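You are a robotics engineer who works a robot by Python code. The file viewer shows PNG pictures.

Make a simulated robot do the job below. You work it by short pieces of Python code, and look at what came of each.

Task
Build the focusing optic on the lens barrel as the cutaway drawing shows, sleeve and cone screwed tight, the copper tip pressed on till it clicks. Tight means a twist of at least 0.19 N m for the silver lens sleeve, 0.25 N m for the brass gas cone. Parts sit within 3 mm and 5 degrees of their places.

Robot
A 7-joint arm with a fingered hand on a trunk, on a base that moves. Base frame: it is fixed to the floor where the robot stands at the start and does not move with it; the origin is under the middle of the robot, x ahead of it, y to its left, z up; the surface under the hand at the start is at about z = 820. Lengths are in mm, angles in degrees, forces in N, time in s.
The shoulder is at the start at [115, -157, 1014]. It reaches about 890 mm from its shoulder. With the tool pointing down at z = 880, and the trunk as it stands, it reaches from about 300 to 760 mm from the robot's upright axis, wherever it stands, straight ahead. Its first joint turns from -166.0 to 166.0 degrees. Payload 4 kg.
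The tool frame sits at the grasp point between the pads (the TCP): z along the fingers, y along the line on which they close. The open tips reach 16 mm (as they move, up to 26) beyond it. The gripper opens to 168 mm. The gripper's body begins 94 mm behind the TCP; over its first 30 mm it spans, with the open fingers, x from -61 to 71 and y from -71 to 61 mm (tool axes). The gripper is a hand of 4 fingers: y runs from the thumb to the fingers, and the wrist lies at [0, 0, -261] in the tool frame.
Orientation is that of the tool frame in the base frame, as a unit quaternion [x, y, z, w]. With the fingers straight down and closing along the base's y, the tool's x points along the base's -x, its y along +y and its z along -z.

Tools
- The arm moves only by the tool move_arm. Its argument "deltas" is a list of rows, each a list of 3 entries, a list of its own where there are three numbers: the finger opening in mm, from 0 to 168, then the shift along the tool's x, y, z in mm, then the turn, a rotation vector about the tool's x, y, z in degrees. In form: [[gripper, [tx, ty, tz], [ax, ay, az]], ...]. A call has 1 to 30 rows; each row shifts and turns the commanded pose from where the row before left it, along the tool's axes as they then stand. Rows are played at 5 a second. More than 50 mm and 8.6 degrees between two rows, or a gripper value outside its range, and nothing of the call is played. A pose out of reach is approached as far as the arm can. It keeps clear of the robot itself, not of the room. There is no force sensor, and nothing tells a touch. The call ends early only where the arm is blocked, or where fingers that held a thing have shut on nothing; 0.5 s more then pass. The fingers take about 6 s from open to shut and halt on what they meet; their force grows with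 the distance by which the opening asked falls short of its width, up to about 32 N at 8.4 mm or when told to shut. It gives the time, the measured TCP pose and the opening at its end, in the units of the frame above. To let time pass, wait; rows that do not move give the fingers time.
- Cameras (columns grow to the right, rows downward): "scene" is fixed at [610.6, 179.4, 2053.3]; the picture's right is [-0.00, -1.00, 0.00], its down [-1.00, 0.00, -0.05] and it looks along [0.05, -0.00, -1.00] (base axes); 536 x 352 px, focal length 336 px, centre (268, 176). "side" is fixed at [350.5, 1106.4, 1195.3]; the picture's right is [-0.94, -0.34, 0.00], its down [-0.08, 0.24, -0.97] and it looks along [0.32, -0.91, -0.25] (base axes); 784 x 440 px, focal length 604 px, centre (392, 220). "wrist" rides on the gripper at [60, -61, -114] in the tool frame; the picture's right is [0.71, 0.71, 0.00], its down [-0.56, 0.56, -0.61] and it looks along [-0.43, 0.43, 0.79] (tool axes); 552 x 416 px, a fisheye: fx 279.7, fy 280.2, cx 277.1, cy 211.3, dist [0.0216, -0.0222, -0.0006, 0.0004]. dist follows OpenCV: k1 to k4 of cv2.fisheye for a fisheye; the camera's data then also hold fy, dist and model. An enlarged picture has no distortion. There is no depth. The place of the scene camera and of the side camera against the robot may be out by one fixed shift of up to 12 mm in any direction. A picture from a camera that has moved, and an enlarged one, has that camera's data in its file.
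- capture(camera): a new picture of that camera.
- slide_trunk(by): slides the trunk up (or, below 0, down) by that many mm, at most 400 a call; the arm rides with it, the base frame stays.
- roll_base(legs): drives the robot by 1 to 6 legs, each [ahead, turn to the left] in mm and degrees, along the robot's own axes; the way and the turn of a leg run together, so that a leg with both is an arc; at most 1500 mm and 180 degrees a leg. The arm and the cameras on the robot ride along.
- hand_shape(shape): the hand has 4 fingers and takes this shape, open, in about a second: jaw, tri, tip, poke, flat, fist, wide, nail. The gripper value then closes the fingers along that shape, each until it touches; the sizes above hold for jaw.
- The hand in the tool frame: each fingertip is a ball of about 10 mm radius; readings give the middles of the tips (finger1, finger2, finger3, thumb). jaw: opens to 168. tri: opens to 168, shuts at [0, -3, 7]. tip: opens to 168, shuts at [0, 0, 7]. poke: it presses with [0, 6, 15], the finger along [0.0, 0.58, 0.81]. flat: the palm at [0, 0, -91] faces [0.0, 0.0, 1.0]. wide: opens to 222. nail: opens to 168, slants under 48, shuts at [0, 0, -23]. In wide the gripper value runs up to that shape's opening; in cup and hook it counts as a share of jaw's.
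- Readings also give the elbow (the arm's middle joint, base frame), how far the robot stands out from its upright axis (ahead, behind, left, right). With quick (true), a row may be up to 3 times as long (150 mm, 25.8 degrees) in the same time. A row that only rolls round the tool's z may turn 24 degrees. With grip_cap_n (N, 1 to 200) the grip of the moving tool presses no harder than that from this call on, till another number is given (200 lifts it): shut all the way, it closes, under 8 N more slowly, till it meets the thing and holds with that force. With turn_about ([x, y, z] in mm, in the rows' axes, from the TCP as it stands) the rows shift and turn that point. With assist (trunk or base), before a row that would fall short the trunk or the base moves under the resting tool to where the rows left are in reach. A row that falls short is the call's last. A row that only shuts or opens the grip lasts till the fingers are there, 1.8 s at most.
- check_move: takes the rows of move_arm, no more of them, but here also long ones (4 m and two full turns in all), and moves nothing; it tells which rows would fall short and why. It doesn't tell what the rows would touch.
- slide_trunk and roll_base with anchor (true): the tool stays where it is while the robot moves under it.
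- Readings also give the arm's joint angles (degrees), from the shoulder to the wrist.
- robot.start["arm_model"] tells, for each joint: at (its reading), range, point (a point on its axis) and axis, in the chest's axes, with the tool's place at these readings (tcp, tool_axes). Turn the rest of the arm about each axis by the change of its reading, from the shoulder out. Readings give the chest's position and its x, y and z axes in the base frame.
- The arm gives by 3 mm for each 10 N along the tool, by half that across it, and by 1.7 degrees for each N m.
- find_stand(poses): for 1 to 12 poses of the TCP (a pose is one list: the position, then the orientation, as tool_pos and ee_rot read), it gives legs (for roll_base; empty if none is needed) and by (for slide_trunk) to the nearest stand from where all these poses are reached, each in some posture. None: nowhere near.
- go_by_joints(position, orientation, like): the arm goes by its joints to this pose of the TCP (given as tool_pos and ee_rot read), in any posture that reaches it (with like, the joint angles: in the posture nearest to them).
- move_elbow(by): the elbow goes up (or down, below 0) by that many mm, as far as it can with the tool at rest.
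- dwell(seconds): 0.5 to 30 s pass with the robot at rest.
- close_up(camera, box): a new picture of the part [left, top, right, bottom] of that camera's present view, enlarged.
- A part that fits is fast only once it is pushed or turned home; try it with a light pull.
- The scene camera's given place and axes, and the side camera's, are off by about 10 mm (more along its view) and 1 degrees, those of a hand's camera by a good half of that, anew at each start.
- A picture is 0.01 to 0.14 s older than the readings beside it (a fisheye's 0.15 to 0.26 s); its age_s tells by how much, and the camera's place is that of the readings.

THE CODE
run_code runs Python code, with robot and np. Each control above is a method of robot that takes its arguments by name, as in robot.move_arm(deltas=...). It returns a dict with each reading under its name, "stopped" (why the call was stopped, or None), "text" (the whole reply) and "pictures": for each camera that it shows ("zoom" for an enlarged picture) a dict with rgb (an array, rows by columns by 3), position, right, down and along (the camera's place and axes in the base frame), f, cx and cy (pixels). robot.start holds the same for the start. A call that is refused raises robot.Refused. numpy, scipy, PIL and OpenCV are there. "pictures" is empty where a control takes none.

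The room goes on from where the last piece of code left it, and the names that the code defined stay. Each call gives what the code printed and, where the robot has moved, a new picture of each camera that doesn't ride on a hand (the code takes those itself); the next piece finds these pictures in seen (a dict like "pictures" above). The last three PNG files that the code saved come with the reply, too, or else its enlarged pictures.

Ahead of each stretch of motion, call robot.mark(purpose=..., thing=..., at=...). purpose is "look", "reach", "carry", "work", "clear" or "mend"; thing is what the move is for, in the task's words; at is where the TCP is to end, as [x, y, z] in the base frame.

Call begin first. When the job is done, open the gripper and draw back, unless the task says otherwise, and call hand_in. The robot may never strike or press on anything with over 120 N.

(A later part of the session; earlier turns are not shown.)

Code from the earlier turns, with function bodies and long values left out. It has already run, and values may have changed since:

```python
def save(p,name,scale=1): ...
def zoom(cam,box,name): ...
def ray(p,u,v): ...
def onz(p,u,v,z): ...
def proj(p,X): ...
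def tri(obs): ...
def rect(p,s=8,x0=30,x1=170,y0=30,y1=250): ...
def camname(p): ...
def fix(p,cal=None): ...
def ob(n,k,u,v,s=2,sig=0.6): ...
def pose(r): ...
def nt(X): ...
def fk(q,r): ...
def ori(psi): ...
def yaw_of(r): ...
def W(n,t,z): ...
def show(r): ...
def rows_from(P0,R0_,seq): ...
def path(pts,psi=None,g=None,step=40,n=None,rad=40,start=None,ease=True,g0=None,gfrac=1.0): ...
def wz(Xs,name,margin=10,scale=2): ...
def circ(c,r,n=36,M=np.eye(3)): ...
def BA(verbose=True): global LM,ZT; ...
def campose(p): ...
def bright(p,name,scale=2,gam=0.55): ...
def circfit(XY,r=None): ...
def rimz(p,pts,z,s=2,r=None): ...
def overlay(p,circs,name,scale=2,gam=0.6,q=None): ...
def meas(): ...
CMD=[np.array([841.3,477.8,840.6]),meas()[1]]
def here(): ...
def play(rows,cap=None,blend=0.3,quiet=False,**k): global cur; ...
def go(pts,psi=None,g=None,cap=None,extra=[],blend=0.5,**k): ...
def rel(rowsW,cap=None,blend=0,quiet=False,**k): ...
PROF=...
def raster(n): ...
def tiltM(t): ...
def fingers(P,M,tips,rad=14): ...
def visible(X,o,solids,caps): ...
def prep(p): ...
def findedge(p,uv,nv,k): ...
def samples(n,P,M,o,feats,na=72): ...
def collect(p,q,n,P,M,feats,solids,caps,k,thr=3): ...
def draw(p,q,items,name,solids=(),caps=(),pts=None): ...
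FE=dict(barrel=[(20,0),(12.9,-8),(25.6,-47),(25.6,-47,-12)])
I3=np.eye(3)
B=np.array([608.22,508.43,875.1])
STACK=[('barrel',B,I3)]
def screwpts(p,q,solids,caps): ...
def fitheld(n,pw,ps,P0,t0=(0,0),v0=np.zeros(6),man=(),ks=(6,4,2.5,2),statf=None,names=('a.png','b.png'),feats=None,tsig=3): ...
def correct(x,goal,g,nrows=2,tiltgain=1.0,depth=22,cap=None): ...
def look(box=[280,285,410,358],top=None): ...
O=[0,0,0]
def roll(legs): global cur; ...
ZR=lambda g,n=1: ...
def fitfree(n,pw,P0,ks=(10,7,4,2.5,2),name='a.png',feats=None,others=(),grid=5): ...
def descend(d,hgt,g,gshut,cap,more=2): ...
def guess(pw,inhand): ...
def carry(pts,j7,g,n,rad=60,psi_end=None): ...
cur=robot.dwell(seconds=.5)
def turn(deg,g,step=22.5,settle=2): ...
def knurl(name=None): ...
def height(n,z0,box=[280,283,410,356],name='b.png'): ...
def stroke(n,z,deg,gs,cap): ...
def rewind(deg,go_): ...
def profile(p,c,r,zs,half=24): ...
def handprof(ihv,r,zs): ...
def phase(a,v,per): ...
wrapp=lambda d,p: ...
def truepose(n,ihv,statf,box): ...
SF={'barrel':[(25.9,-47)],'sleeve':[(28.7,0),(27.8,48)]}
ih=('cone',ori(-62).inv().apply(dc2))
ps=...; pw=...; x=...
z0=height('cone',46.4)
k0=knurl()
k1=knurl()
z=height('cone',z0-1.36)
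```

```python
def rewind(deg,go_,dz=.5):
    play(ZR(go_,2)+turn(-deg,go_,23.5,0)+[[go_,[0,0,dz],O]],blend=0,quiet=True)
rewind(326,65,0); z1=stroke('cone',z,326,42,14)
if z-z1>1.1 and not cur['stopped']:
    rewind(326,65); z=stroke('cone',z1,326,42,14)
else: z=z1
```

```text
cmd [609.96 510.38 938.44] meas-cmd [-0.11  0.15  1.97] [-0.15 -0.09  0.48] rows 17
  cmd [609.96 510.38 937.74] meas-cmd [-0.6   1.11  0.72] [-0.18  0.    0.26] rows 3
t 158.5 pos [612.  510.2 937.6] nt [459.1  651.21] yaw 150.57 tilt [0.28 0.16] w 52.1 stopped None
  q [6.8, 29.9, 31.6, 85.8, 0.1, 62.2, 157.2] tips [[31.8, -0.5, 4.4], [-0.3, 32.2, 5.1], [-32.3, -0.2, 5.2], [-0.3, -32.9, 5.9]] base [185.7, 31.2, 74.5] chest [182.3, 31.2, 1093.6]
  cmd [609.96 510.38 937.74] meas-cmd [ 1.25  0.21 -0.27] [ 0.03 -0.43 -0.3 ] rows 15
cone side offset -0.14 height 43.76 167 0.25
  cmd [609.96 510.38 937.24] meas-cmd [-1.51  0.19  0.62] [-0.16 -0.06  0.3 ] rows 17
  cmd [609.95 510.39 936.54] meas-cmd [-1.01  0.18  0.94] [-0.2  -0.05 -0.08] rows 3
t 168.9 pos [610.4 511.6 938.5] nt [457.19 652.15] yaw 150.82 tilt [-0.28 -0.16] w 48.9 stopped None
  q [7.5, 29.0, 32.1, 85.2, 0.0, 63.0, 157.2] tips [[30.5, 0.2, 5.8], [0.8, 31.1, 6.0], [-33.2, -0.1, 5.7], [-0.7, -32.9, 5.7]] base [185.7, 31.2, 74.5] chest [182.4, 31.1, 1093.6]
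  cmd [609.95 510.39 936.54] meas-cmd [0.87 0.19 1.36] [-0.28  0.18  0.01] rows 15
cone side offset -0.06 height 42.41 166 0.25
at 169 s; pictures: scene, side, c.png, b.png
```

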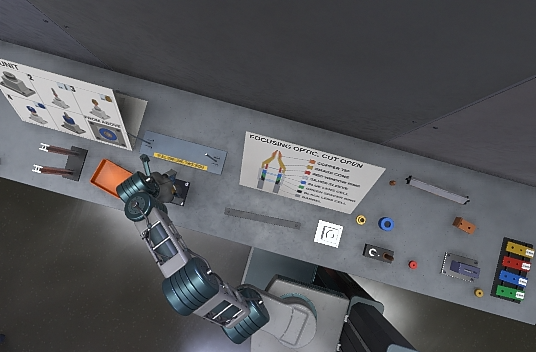

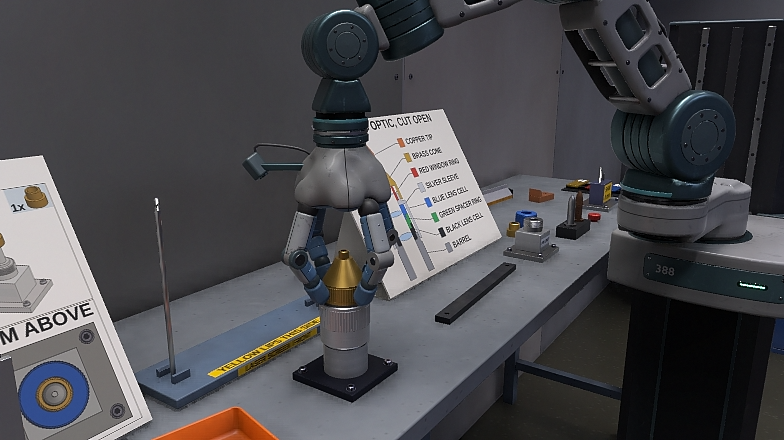

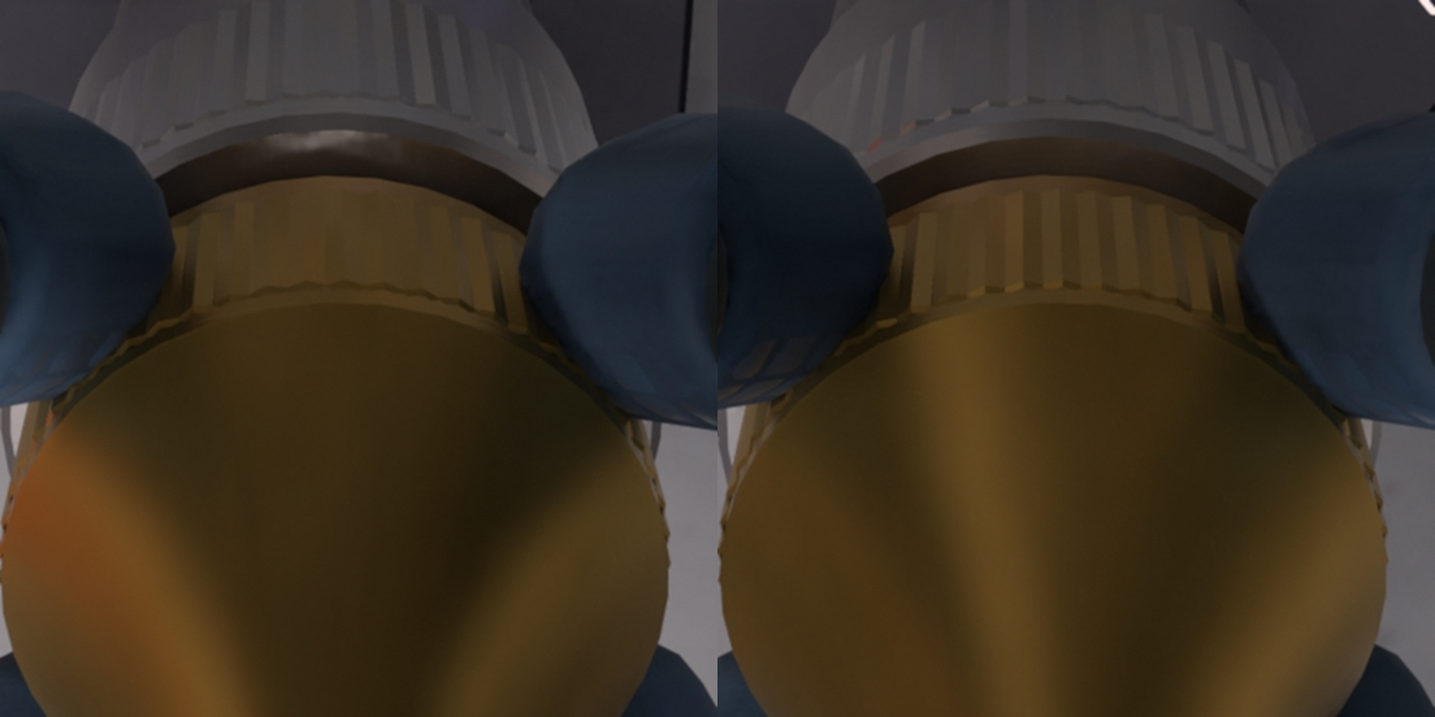

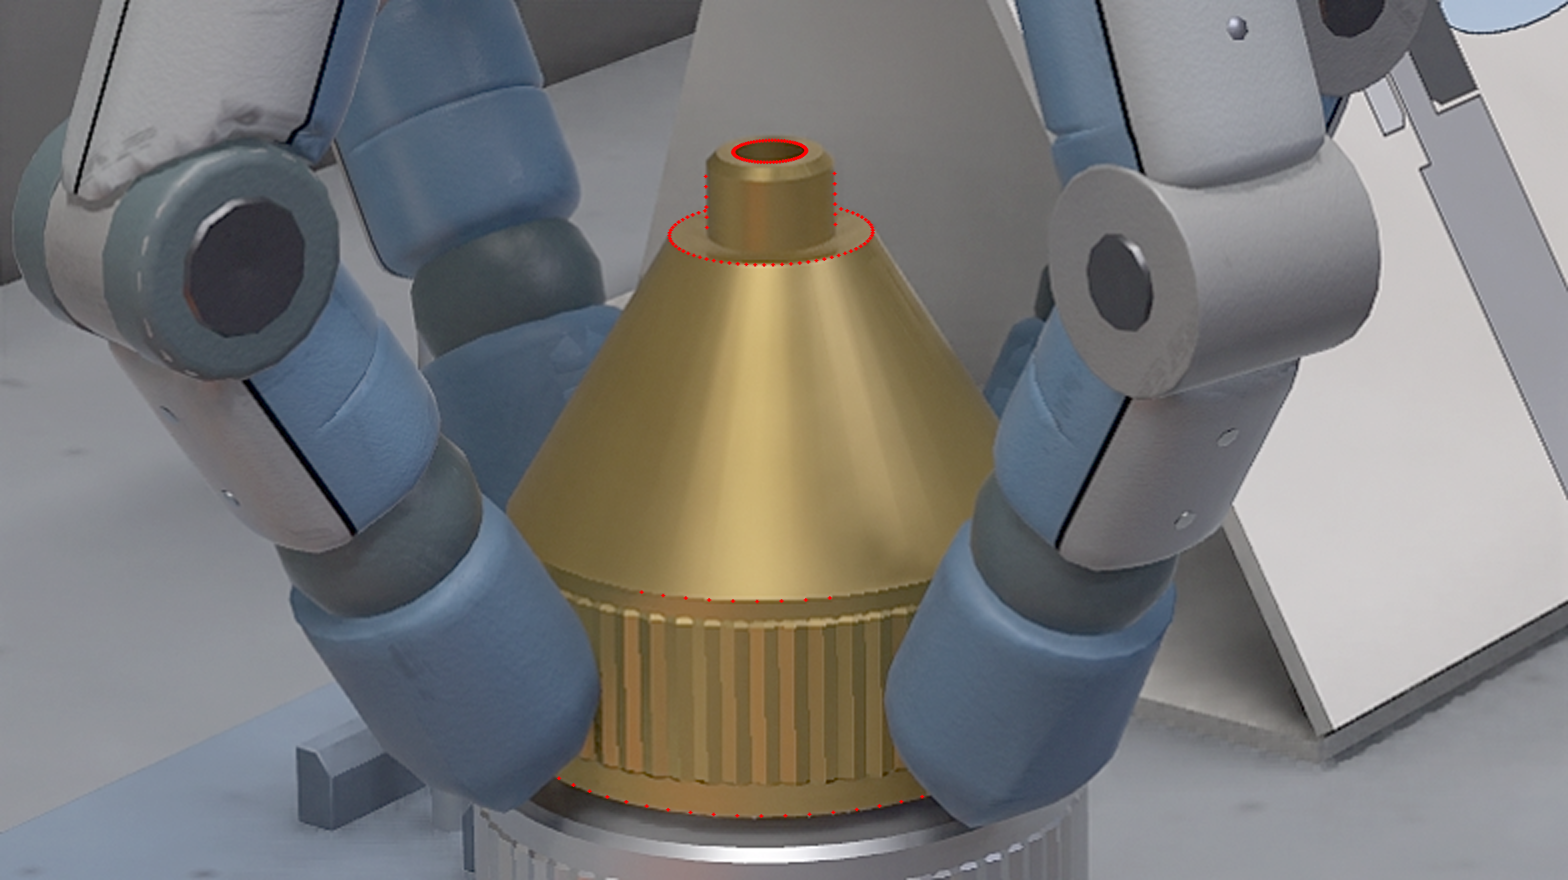

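```python
rewind(262,65,.4)
play(ZR(42,2)+turn(90,42,18,1),cap=14,blend=0,quiet=True); z=height('cone',z-.37)
def lag(): return np.degrees((meas()[1]*CMD[1].inv()).as_rotvec())[2]
for i in range(6):
    play(turn(12,42,6,2),blend=0,quiet=True); L=lag(); z=height('cone',z); print('step',i,'lag',L,cur['stopped'])
    if L>1.0 or cur['stopped']: break
```

```text
cmd [609.95 510.39 936.14] meas-cmd [-0.57  0.98  1.68] [-0.08 -0.06 -0.07] rows 15
  cmd [609.95 510.39 936.14] meas-cmd [-1.09  3.13  0.94] [ 0.21 -0.07 -0.23] rows 8
cone side offset -0.11 height 42.03 165 0.23
  cmd [609.95 510.39 936.14] meas-cmd [-0.05  2.26  1.14] [-0.16 -0.08 -0.42] rows 4
cone side offset -0.11 height 41.99 105 0.25
step 0 lag -0.42462351185361374 None
  cmd [609.95 510.39 936.14] meas-cmd [-0.48  2.77  0.49] [ 0.16 -0.06 -0.11] rows 4
cone side offset -0.08 height 41.90 41 0.25
step 1 lag -0.11488733798043078 None
  cmd [609.95 510.39 936.14] meas-cmd [0.6  3.14 0.83] [ 0.2  -0.24  0.01] rows 4
cone side offset -0.06 height 41.88 52 0.26
step 2 lag 0.007559140189618876 None
  cmd [609.95 510.39 936.14] meas-cmd [0.17 2.52 0.58] [ 0.14 -0.19  0.45] rows 4
cone side offset -0.13 height 41.86 137 0.25
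step 3 lag 0.4508735181809682 None
  cmd [609.95 510.39 936.14] meas-cmd [1.26 2.09 1.63] [ 0.31 -0.29  0.89] rows 4
cone side offset -0.12 height 41.82 166 0.25
step 4 lag 0.887172271568148 None
  cmd [609.95 510.39 936.14] meas-cmd [-0.06  2.19  1.02] [ 0.34 -0.29  1.39] rows 4
cone side offset -0.12 height 41.80 166 0.25
step 5 lag 1.386689326937183 None
at 182 s; pictures: scene, side, b.png
```

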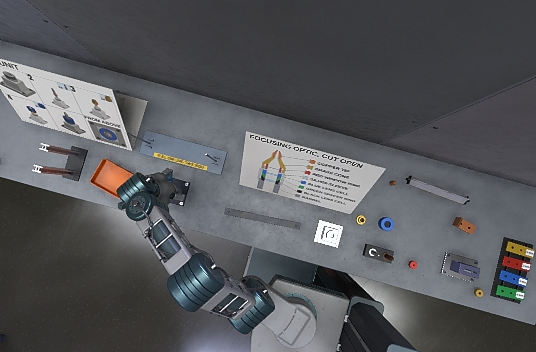

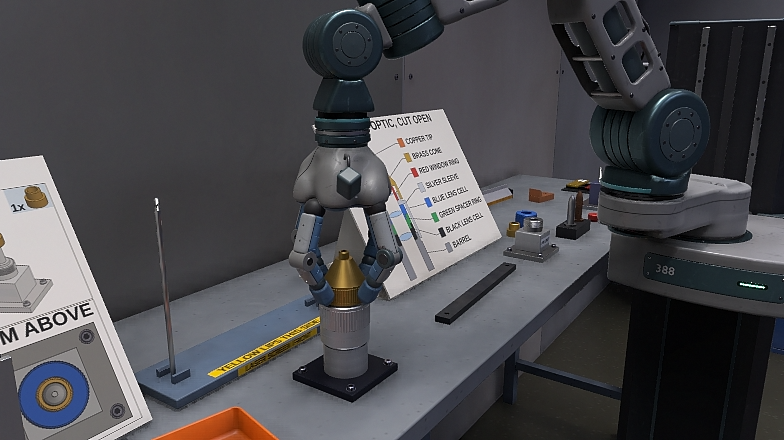

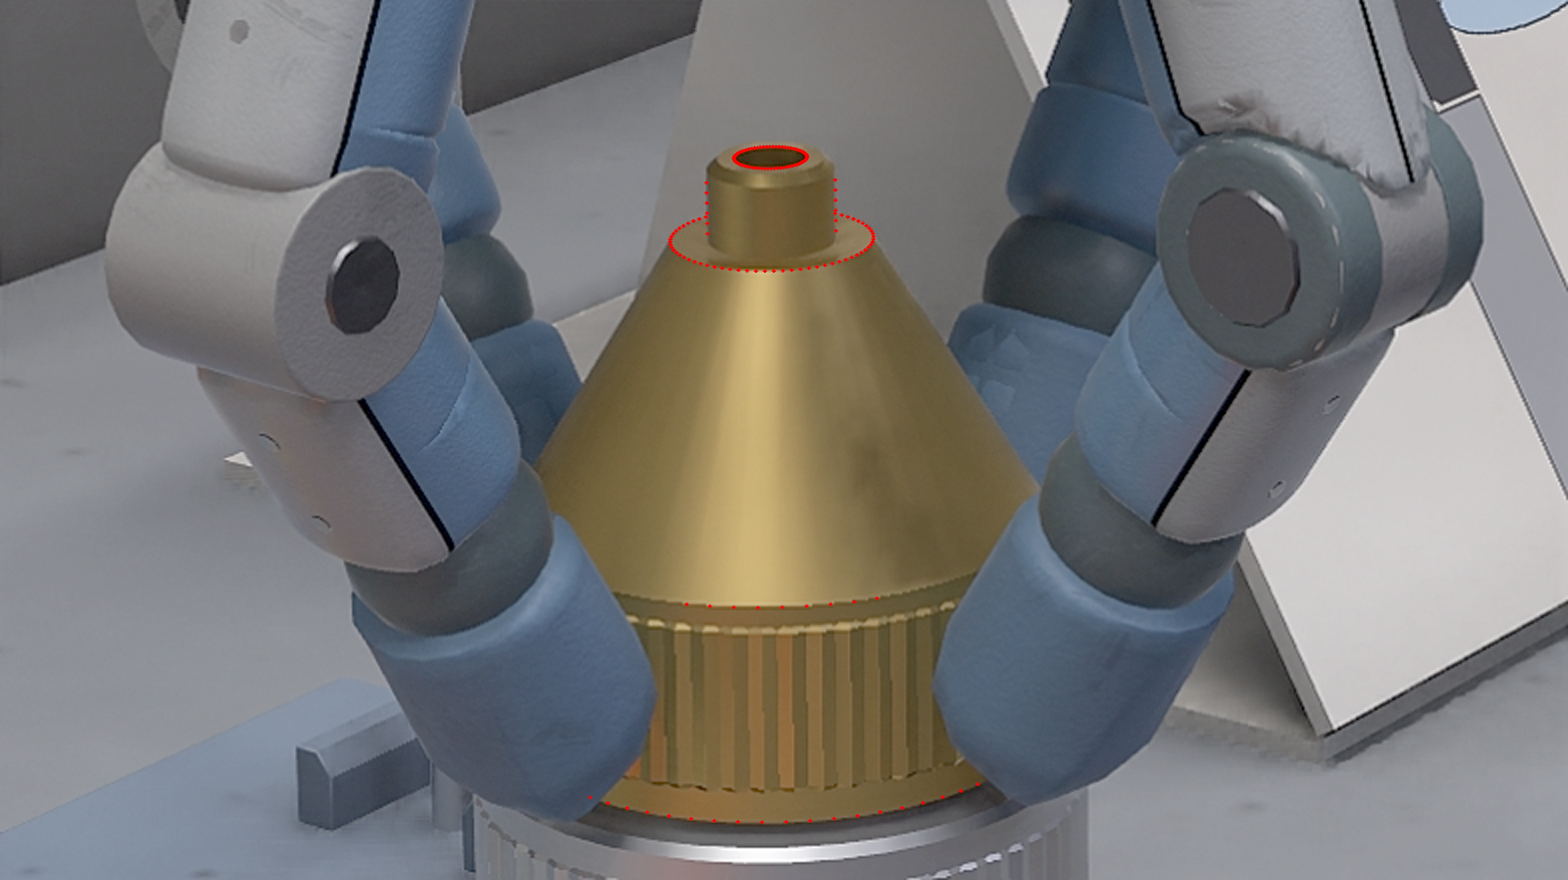

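```python
robot.mark(purpose='clear',thing='brass gas cone',at=[610,511,1005])
h=rel([[65,O],[65,[0,0,5]],[65,[0,0,15]],[65,[0,0,24]],[65,[0,0,24]]],blend=.6)
zc=height('cone',41.8); STACK.append(('cone',B+[-.1,-.05,zc],I3))
K=LM['tip']+[1.2,0,0]; K0_=np.r_[K[:2],ZT]
robot.mark(purpose='reach',thing='copper tip',at=[K[0],K[1],836])
rows=path([W(505,330,1015),W(525,10,990),W(610,-105,950),[K[0],K[1],905],[K[0],K[1],875]],psi=-35,g=40,start=here(),step=44,rad=70)
c=robot.check_move(deltas=rows+[[40,[0,0,40],O]])['text']; print(c)
if c.startswith('every'):
    h=play(rows+ZR(40,2),blend=.5)
    FE['tip']=[(9.5,0),(9.5,13),(3,26),(1.3,26),(9.5,0,13)]
    pw=wz(np.vstack([circ(K,16),circ(K0_,22)]),None)
    xk,dk=fitfree('tip',pw,K0_)
    bright(robot.capture(camera='wrist')['pictures']['wrist'],'c.png')
```

```text
t 184.6 pos [ 610.2  510.  1004.7] nt [457.41 650.55] yaw -109.38 tilt [0.21 0.29] w 64.2 stopped None
  q [18.5, 14.2, 24.7, 82.8, -0.4, 72.3, 61.4] tips [[42.0, 0.0, 5.3], [0.1, 42.1, 5.8], [-42.4, -0.3, 6.4], [0.3, -42.5, 7.2]] base [185.7, 31.2, 74.5] chest [182.2, 30.9, 1094.1]
  cmd [ 609.95  510.39 1004.14] meas-cmd [0.42 0.3  0.67] [ 0.18 -0.26 -0.16] rows 5
cone side offset -0.10 height 41.93 214 0.25
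every row is in reach
fingertips at the last pose, as now bent (base frame): [[612.0, -261.0, 832.0], [671.0, -250.0, 832.0], [681.0, -309.0, 831.0], [623.0, -319.0, 831.0]]
t 189.9 pos [ 646.7 -284.4  877.3] nt [ 698.27 -107.33] yaw -35.17 tilt [-0.07  0.14] w 38.9 stopped None
  q [108.5, 7.9, 33.7, 95.8, 0.0, 50.7, -96.9] tips [[28.9, -0.2, 7.4], [-0.8, 29.6, 6.8], [-30.5, 0.3, 6.7], [-0.1, -28.8, 6.5]] base [185.7, 31.2, 74.5] chest [182.1, 30.7, 1093.7]
  cmd [ 647.14 -284.34  875.  ] meas-cmd [-0.67 -0.31  1.67] [ 0.15  0.1  -0.13] rows 25
part [ 647.3  -284.05  816.71] d [ 0.17  0.29 -1.48] n 262 med 0.47 part-tool [  1.07   0.84 -59.33]
at 190 s; pictures: scene, side, b.png, a.png, c.png
```

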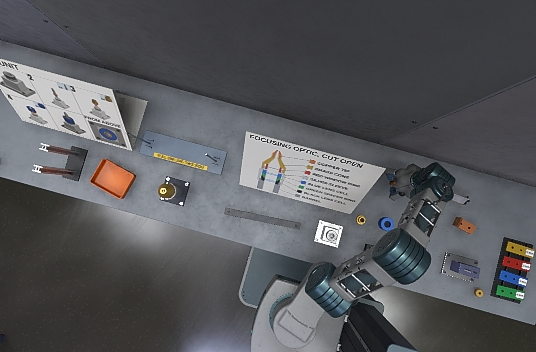

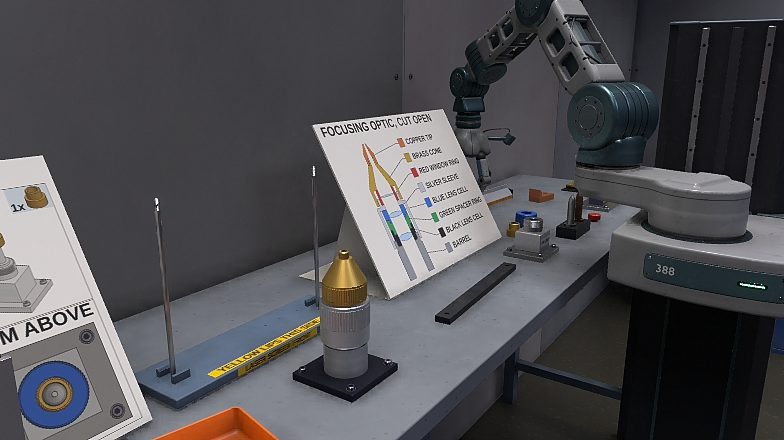

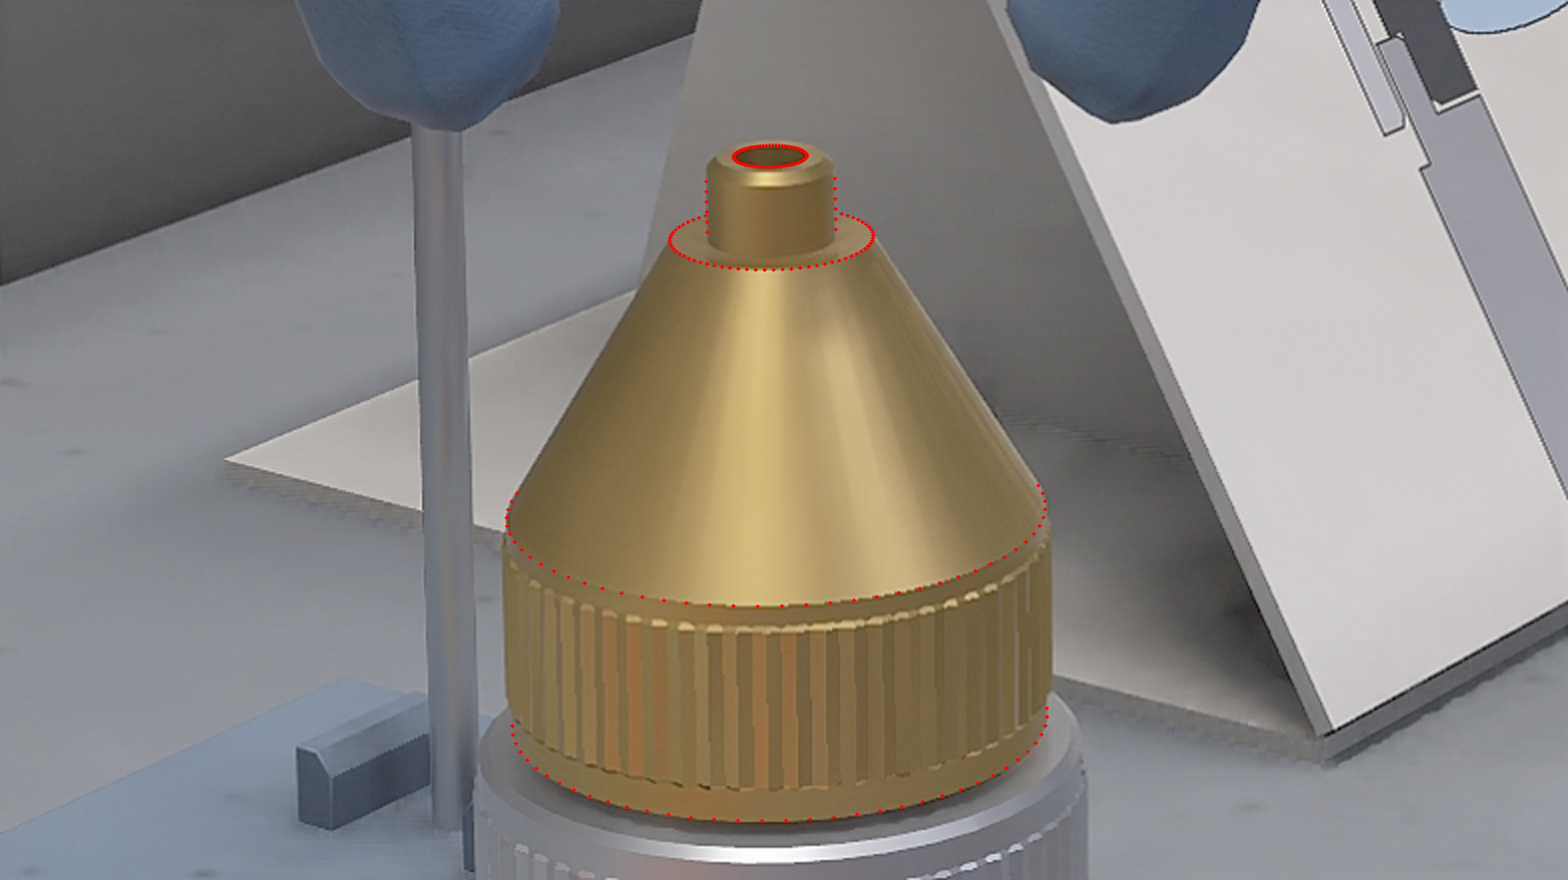

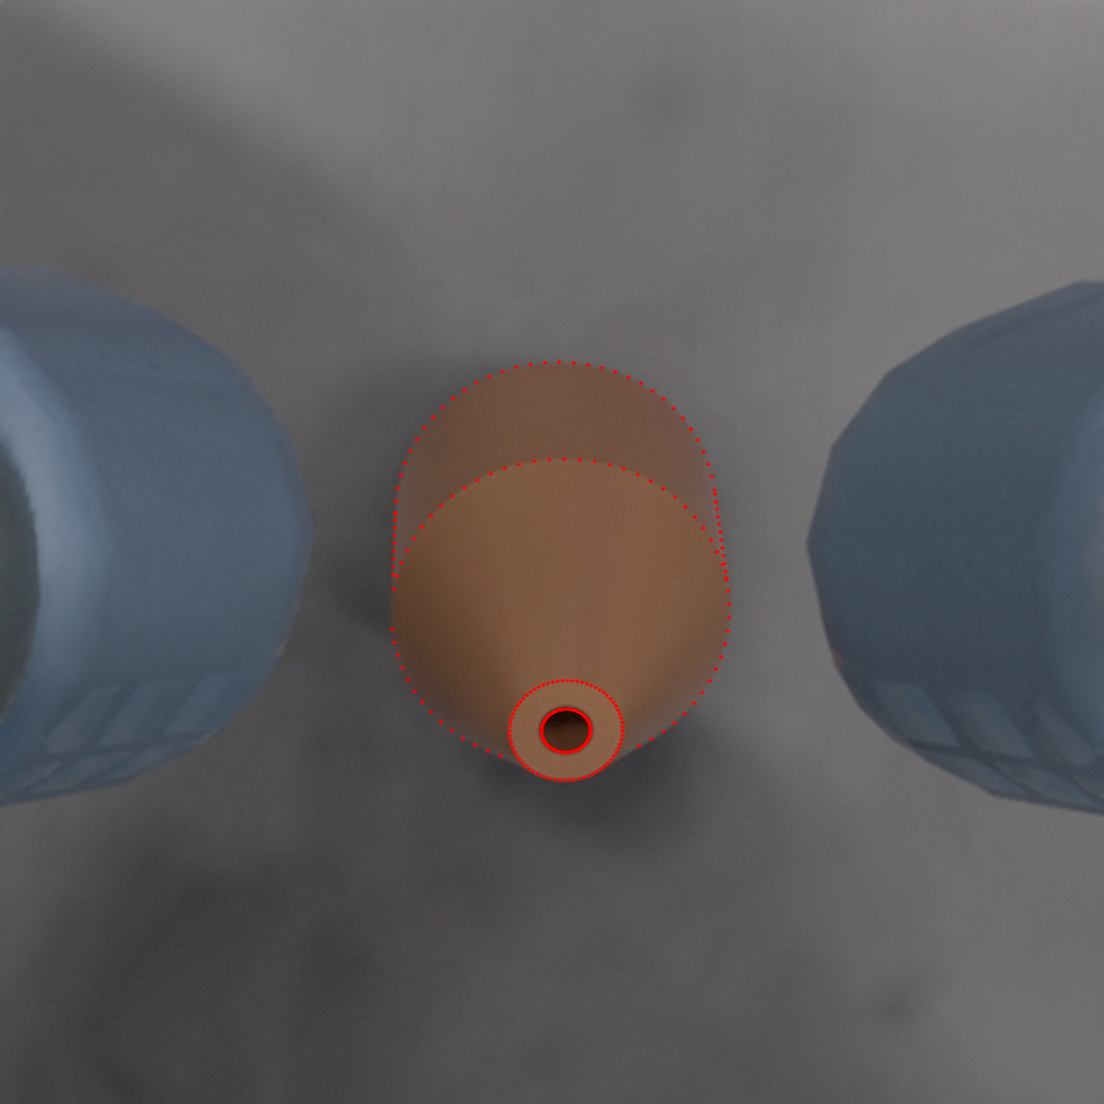

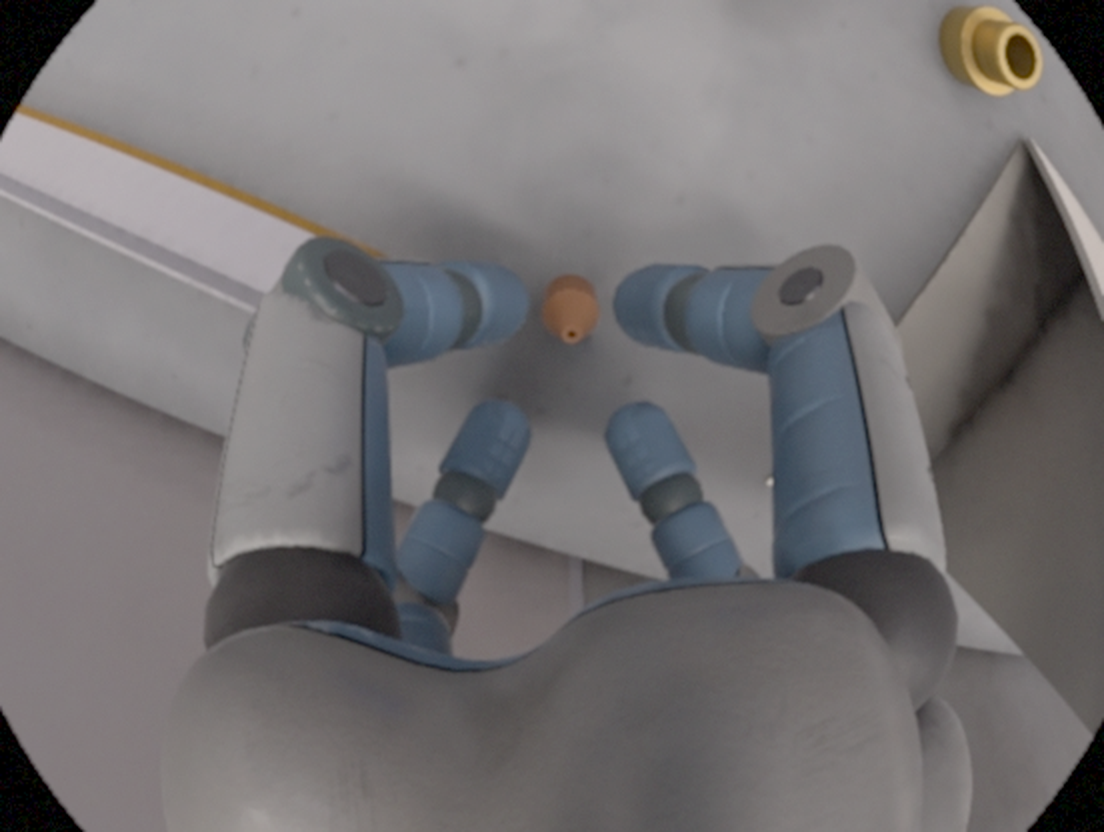

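```python
h=descend(dk,18.2,34,None,None)
cur=robot.dwell(seconds=.5)
FE['tip']=[(9.5,0),(9.5,13),(3,26),(1.4,26),(9.5,0,13)]
pw=wz(np.vstack([circ(K,16),circ(K0_,26)]),None)
xk2,dk2=fitfree('tip',pw,xk); print(ori(-35).inv().apply(dk2))
```

```text
t 191.6 pos [ 647.6 -283.8  837.7] nt [ 698.99 -106.52] yaw -35.17 tilt [0. 0.] w 34.6 stopped None
  q [108.1, 8.3, 38.5, 96.8, 0.0, 44.7, -96.8] tips [[27.1, 0.6, 7.0], [-0.8, 27.4, 6.8], [-26.0, -0.1, 7.5], [-0.3, -26.0, 5.2]] base [185.7, 31.2, 74.5] chest [181.9, 30.8, 1093.8]
  cmd [ 647.36 -282.98  834.71] meas-cmd [-0.63 -0.77  2.49] [-0.04 -0.04 -0.08] rows 6
part [ 645.66 -284.42  816.07] d [-1.64 -0.38 -0.64] n 234 med 0.25 part-tool [ -0.2   -0.65 -20.53]
[-0.21 -0.65 20.53]
at 192 s; pictures: scene, side, a.png
```

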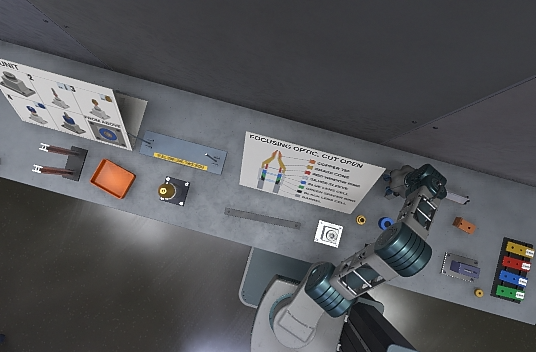

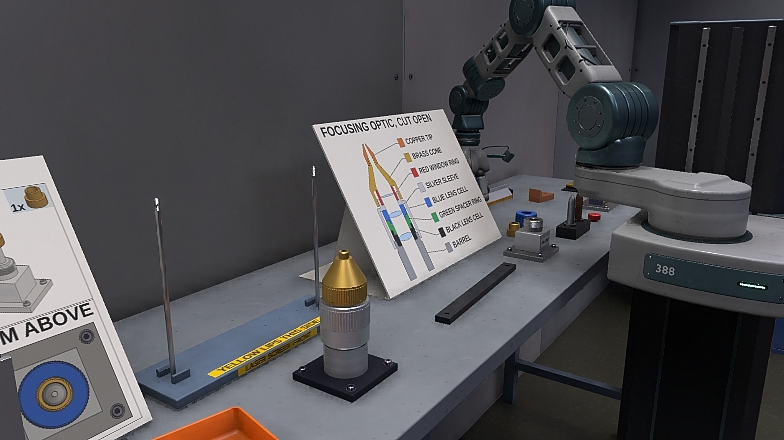

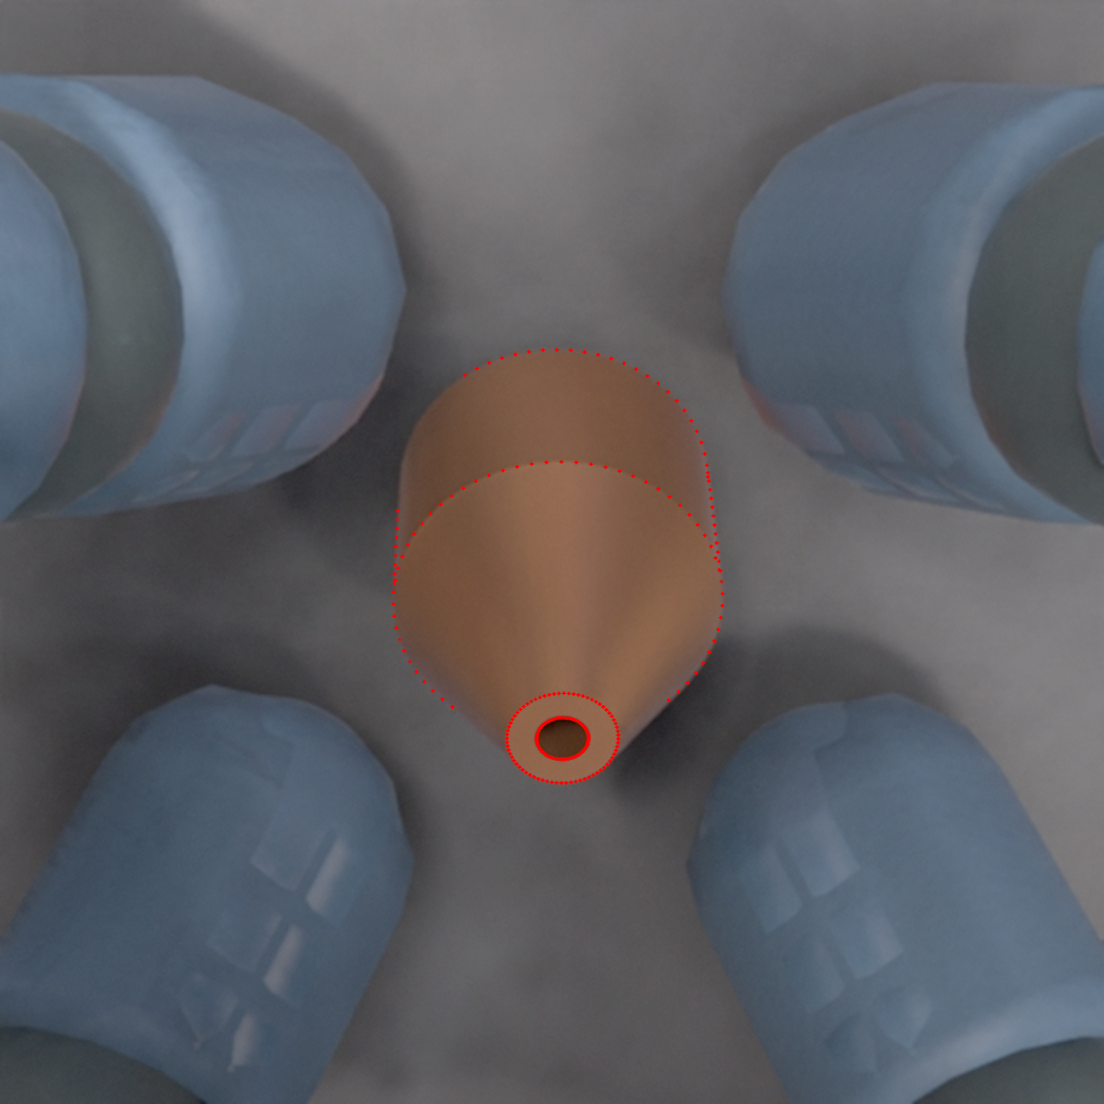

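```python
h=rel([[28,[-.2,-.4,-1.6]],[12,O],[12,O],[12,O]],cap=14)
pw=wz(np.vstack([circ(K,16),circ(K0_,26)]),None)
xk3,dk3=fitfree('tip',pw,xk2,feats=[(9.5,13),(3,26),(1.4,26)]); print(ori(-35).inv().apply(dk3))
```

```text
t 193.3 pos [ 647.3 -284.5  834.5] nt [ 698.88 -107.27] yaw -35.28 tilt [-0.22  0.07] w 28.6 stopped None
  q [108.2, 8.3, 38.9, 96.9, 0.0, 44.4, -96.9] tips [[15.6, 0.4, 2.4], [-0.2, 15.5, 2.8], [-16.2, 0.4, 2.7], [-0.1, -16.7, 3.2]] base [185.7, 31.2, 74.5] chest [182.1, 30.6, 1093.7]
  cmd [ 647.16 -283.38  833.11] meas-cmd [-0.4  -1.4   1.25] [-0.04  0.15 -0.14] rows 4
part [ 645.77 -286.57  817.76] d [ 0.11 -2.15  1.69] n 138 med 0.24 part-tool [ -0.46  -1.5  -16.45]
[-0.48 -1.49 16.45]
at 193 s; pictures: scene, side, a.png
```

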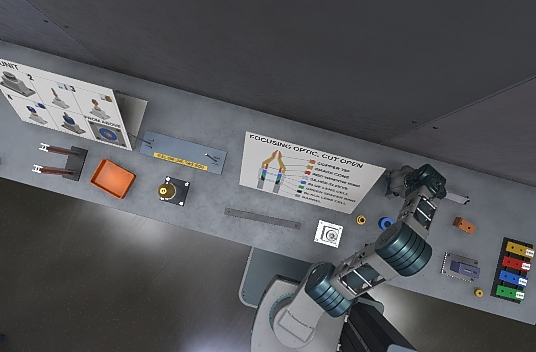

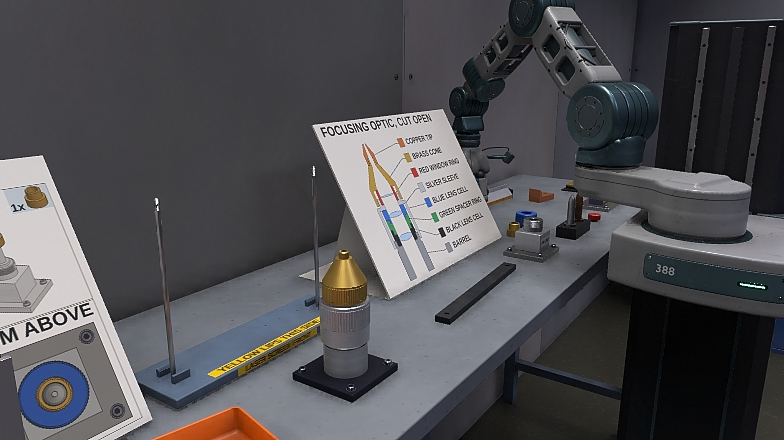

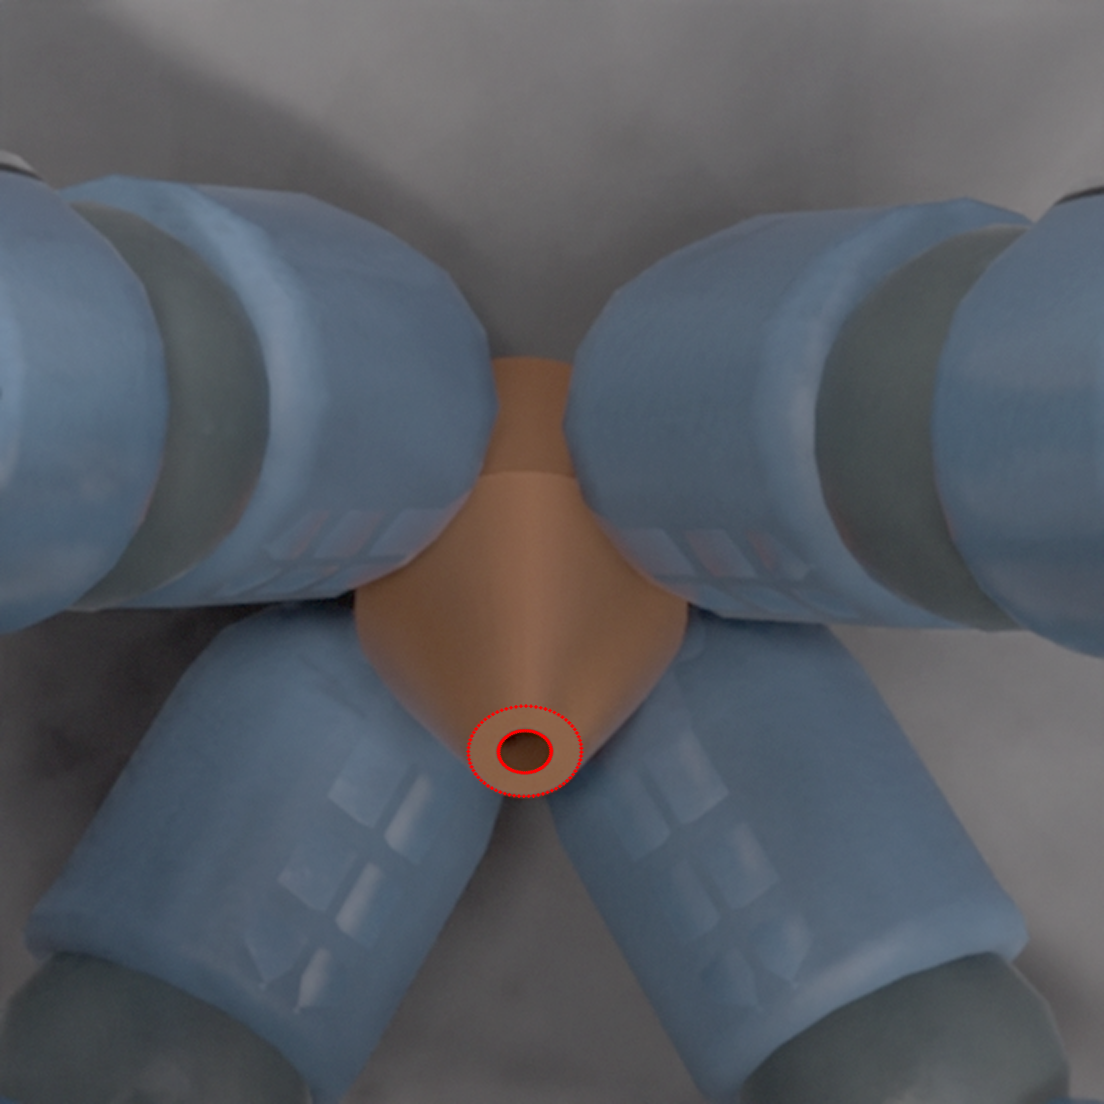

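```python
print(CMD)
print(meas())
print(PROF['tip'],FE['tip'])
print(STACK)
```

```text
[array([ 647.16, -283.38,  833.11]), Rotation.from_matrix(array([[-0.82,  0.57, -0.  ],
                            [ 0.57,  0.82,  0.  ],
                            [ 0.  ,  0.  , -1.  ]]))]
(array([ 646.76, -284.79,  834.36]), Rotation.from_matrix(array([[-0.82,  0.58, -0.  ],
                            [ 0.58,  0.82,  0.  ],
                            [ 0.  , -0.  , -1.  ]])))
[(7, 0), (9.5, 0), (9.5, 13), (3, 26), (1.3, 26), (3.4, 8.5), (6.3, 8.5), (6.3, 1)] [(9.5, 0), (9.5, 13), (3, 26), (1.4, 26), (9.5, 0, 13)]
[('barrel', array([608.22, 508.43, 875.1 ]), array([[1., 0., 0.],
       [0., 1., 0.],
       [0., 0., 1.]])), ('black', array([607.92, 508.33, 867.6 ]), array([[1., 0., 0.],
       [0., 1., 0.],
       [0., 0., 1.]])), ('green', array([607.97, 508.43, 881.55]), array([[1., 0., 0.],
       [0., 1., 0.],
       [0., 0., 1.]])), ('blue', array([607.72, 508.43, 893.45]), array([[1., 0., 0.],
       [0., 1., 0.],
       [0., 0., 1.]])), ('sleeve', array([608.22, 508.43, 867.29]), array([[1., 0., 0.],
       [0., 1., 0.],
       [0., 0., 1.]])), ('red', array([607.92, 508.33, 917.1 ]), array([[1., 0., 0.],
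       [0., 1., 0.],
       [0., 0., 1.]])), ('cone', array([608.12, 508.38, 917.03]), array([[1., 0., 0.],
       [0., 1., 0.],
       [0., 0., 1.]]))]
at 193 s; pictures: none, as the robot has not moved
```

```python
robot.mark(purpose='carry',thing='copper tip',at=[609.5,511.4,997])
rel([[12,[0,0,4]],[12,[0,0,8]],[12,[0,0,14]],[12,[0,0,20]],[12,[0,0,16]],[12,O],[12,O]],cap=14)
P=here()[0]
pw=wz(np.vstack([circ(P+[0,0,15],35),circ(P-[0,0,25],35)]),'a.png')
print(cur['fingertips'])
```

```text
t 195.0 pos [ 649.  -282.2  899.1] nt [ 699.92 -104.61] yaw -35.28 tilt [-0.22  0.07] w 28.6 stopped None
  q [107.8, 8.6, 31.3, 94.9, 0.0, 54.0, -96.8] tips [[15.6, 0.4, 2.4], [-0.2, 15.5, 2.8], [-16.2, 0.4, 2.7], [-0.1, -16.7, 3.2]] base [185.7, 31.2, 74.5] chest [182.1, 30.7, 1093.7]
  cmd [ 647.16 -283.38  895.11] meas-cmd [1.36 0.77 3.98] [-0.    0.18 -0.18] rows 7
[[15.6, 0.4, 2.4], [-0.2, 15.5, 2.8], [-16.2, 0.4, 2.7], [-0.1, -16.7, 3.2]]
at 195 s; pictures: scene, side, a.png
```

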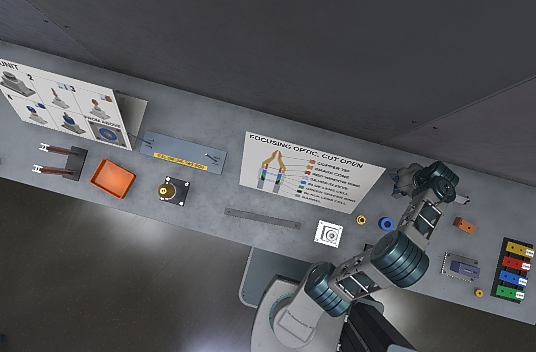

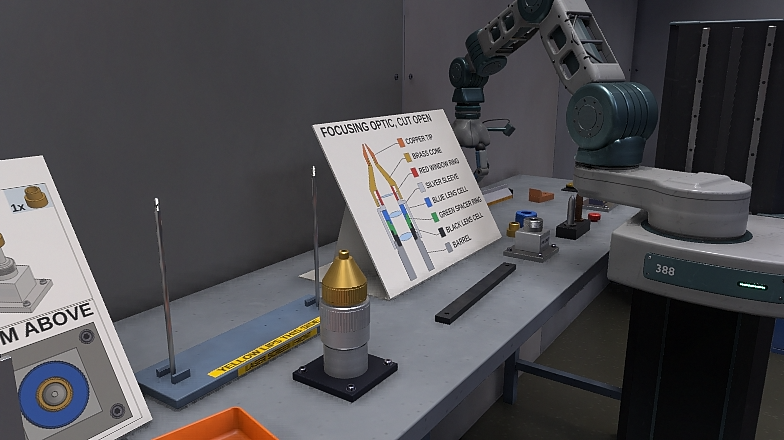

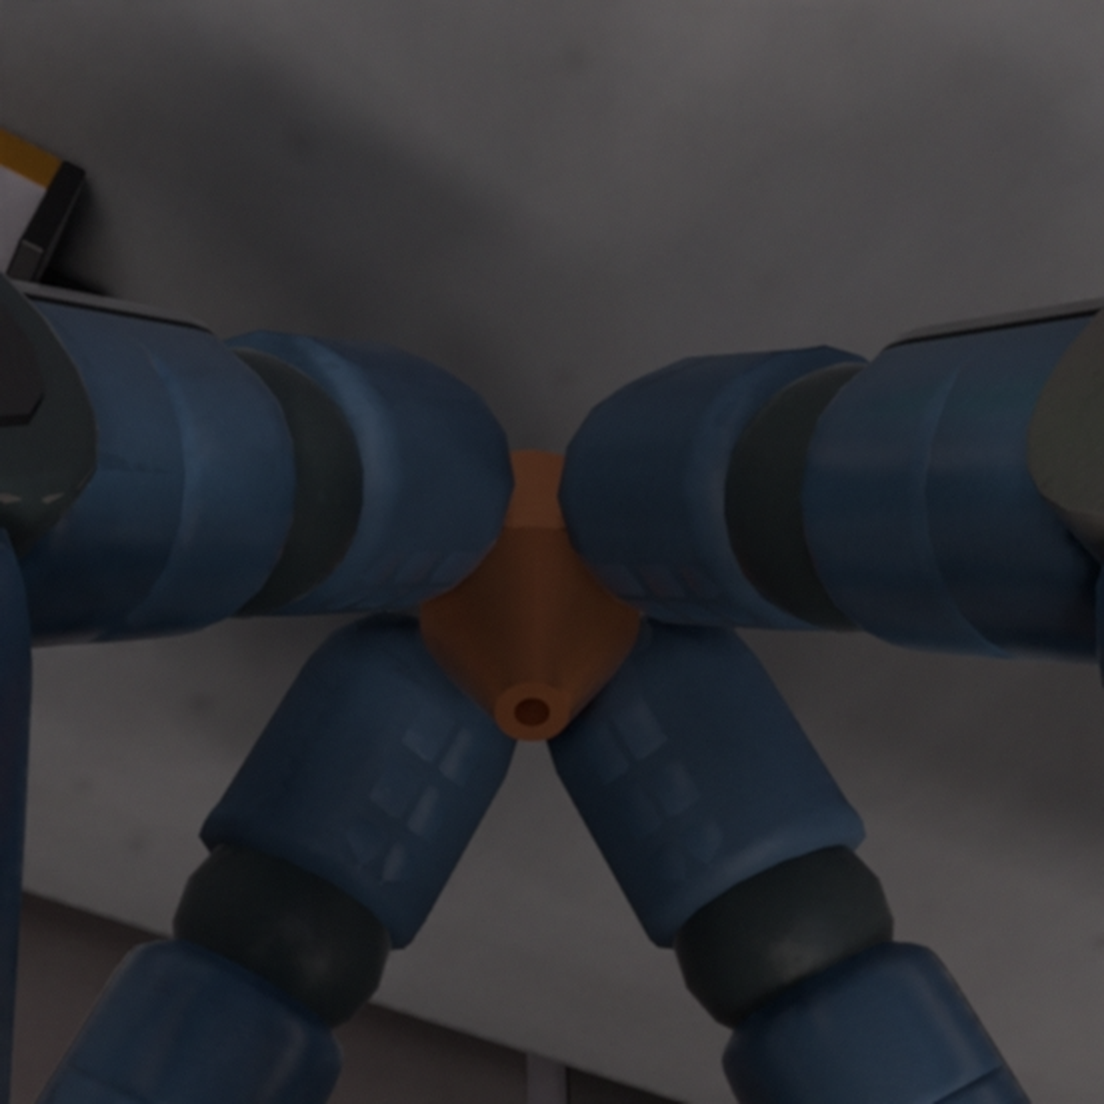

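```python
pts=[W(690,-105,925),W(610,-105,960),W(525,10,1005),W(505,330,1030),[609.5,511.4,1030],[609.5,511.4,1002]]
rows=path(pts,psi=-22,g=12,start=here(),step=42,rad=40)
print(len(rows),max(np.linalg.norm(r[1]) for r in rows))
print(robot.check_move(deltas=rows)['text'])
```

```text
25 39.95909104885898
every row is in reach
fingertips at the last pose, as now bent (base frame): [[595.0, 517.0, 998.0], [615.0, 525.0, 998.0], [625.0, 505.0, 998.0], [603.0, 495.0, 998.0]]
at 195 s; pictures: scene, side
```

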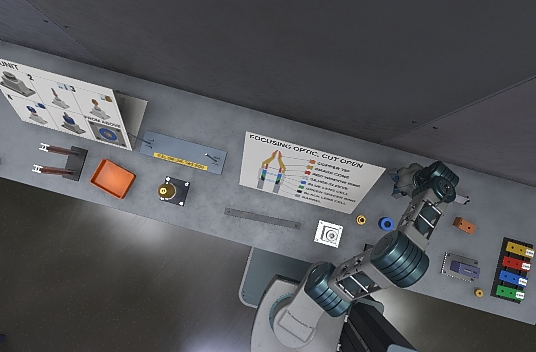

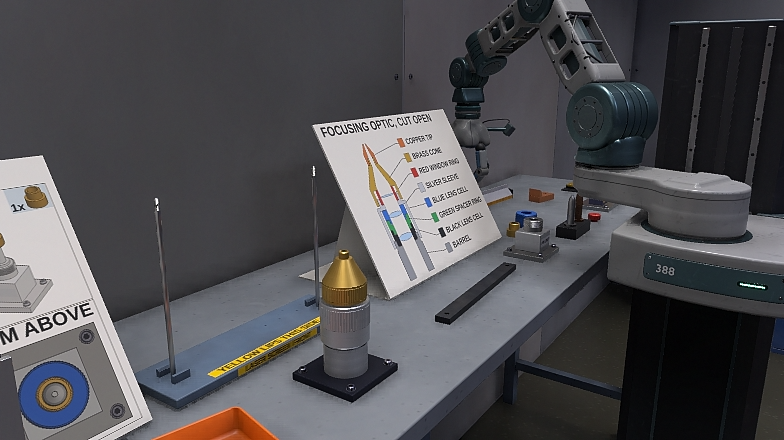

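```python
play(rows+ZR(12,2),cap=14,blend=0.5)
pw,ps=look(box=[280,210,410,283],top=15)
bright(pw,'a.png'); bright(ps,'b.png')
```

```text
t 200.8 pos [ 610.3  512.5 1001.8] nt [456.86 652.99] yaw -22.49 tilt [ 0.05 -0.36] w 28.5 stopped None
  q [28.6, -0.5, 24.7, 83.2, 1.0, 72.2, -22.3] tips [[15.6, 0.4, 2.4], [-0.2, 15.5, 2.8], [-16.2, 0.4, 2.7], [-0.3, -16.9, 3.8]] base [185.7, 31.2, 74.5] chest [182.1, 30.8, 1093.8]
  cmd [ 609.5  511.4 1002. ] meas-cmd [ 0.27  1.33 -0.52] [-0.37 -0.05 -0.39] rows 27
at 201 s; pictures: scene, side, a.png, b.png
```

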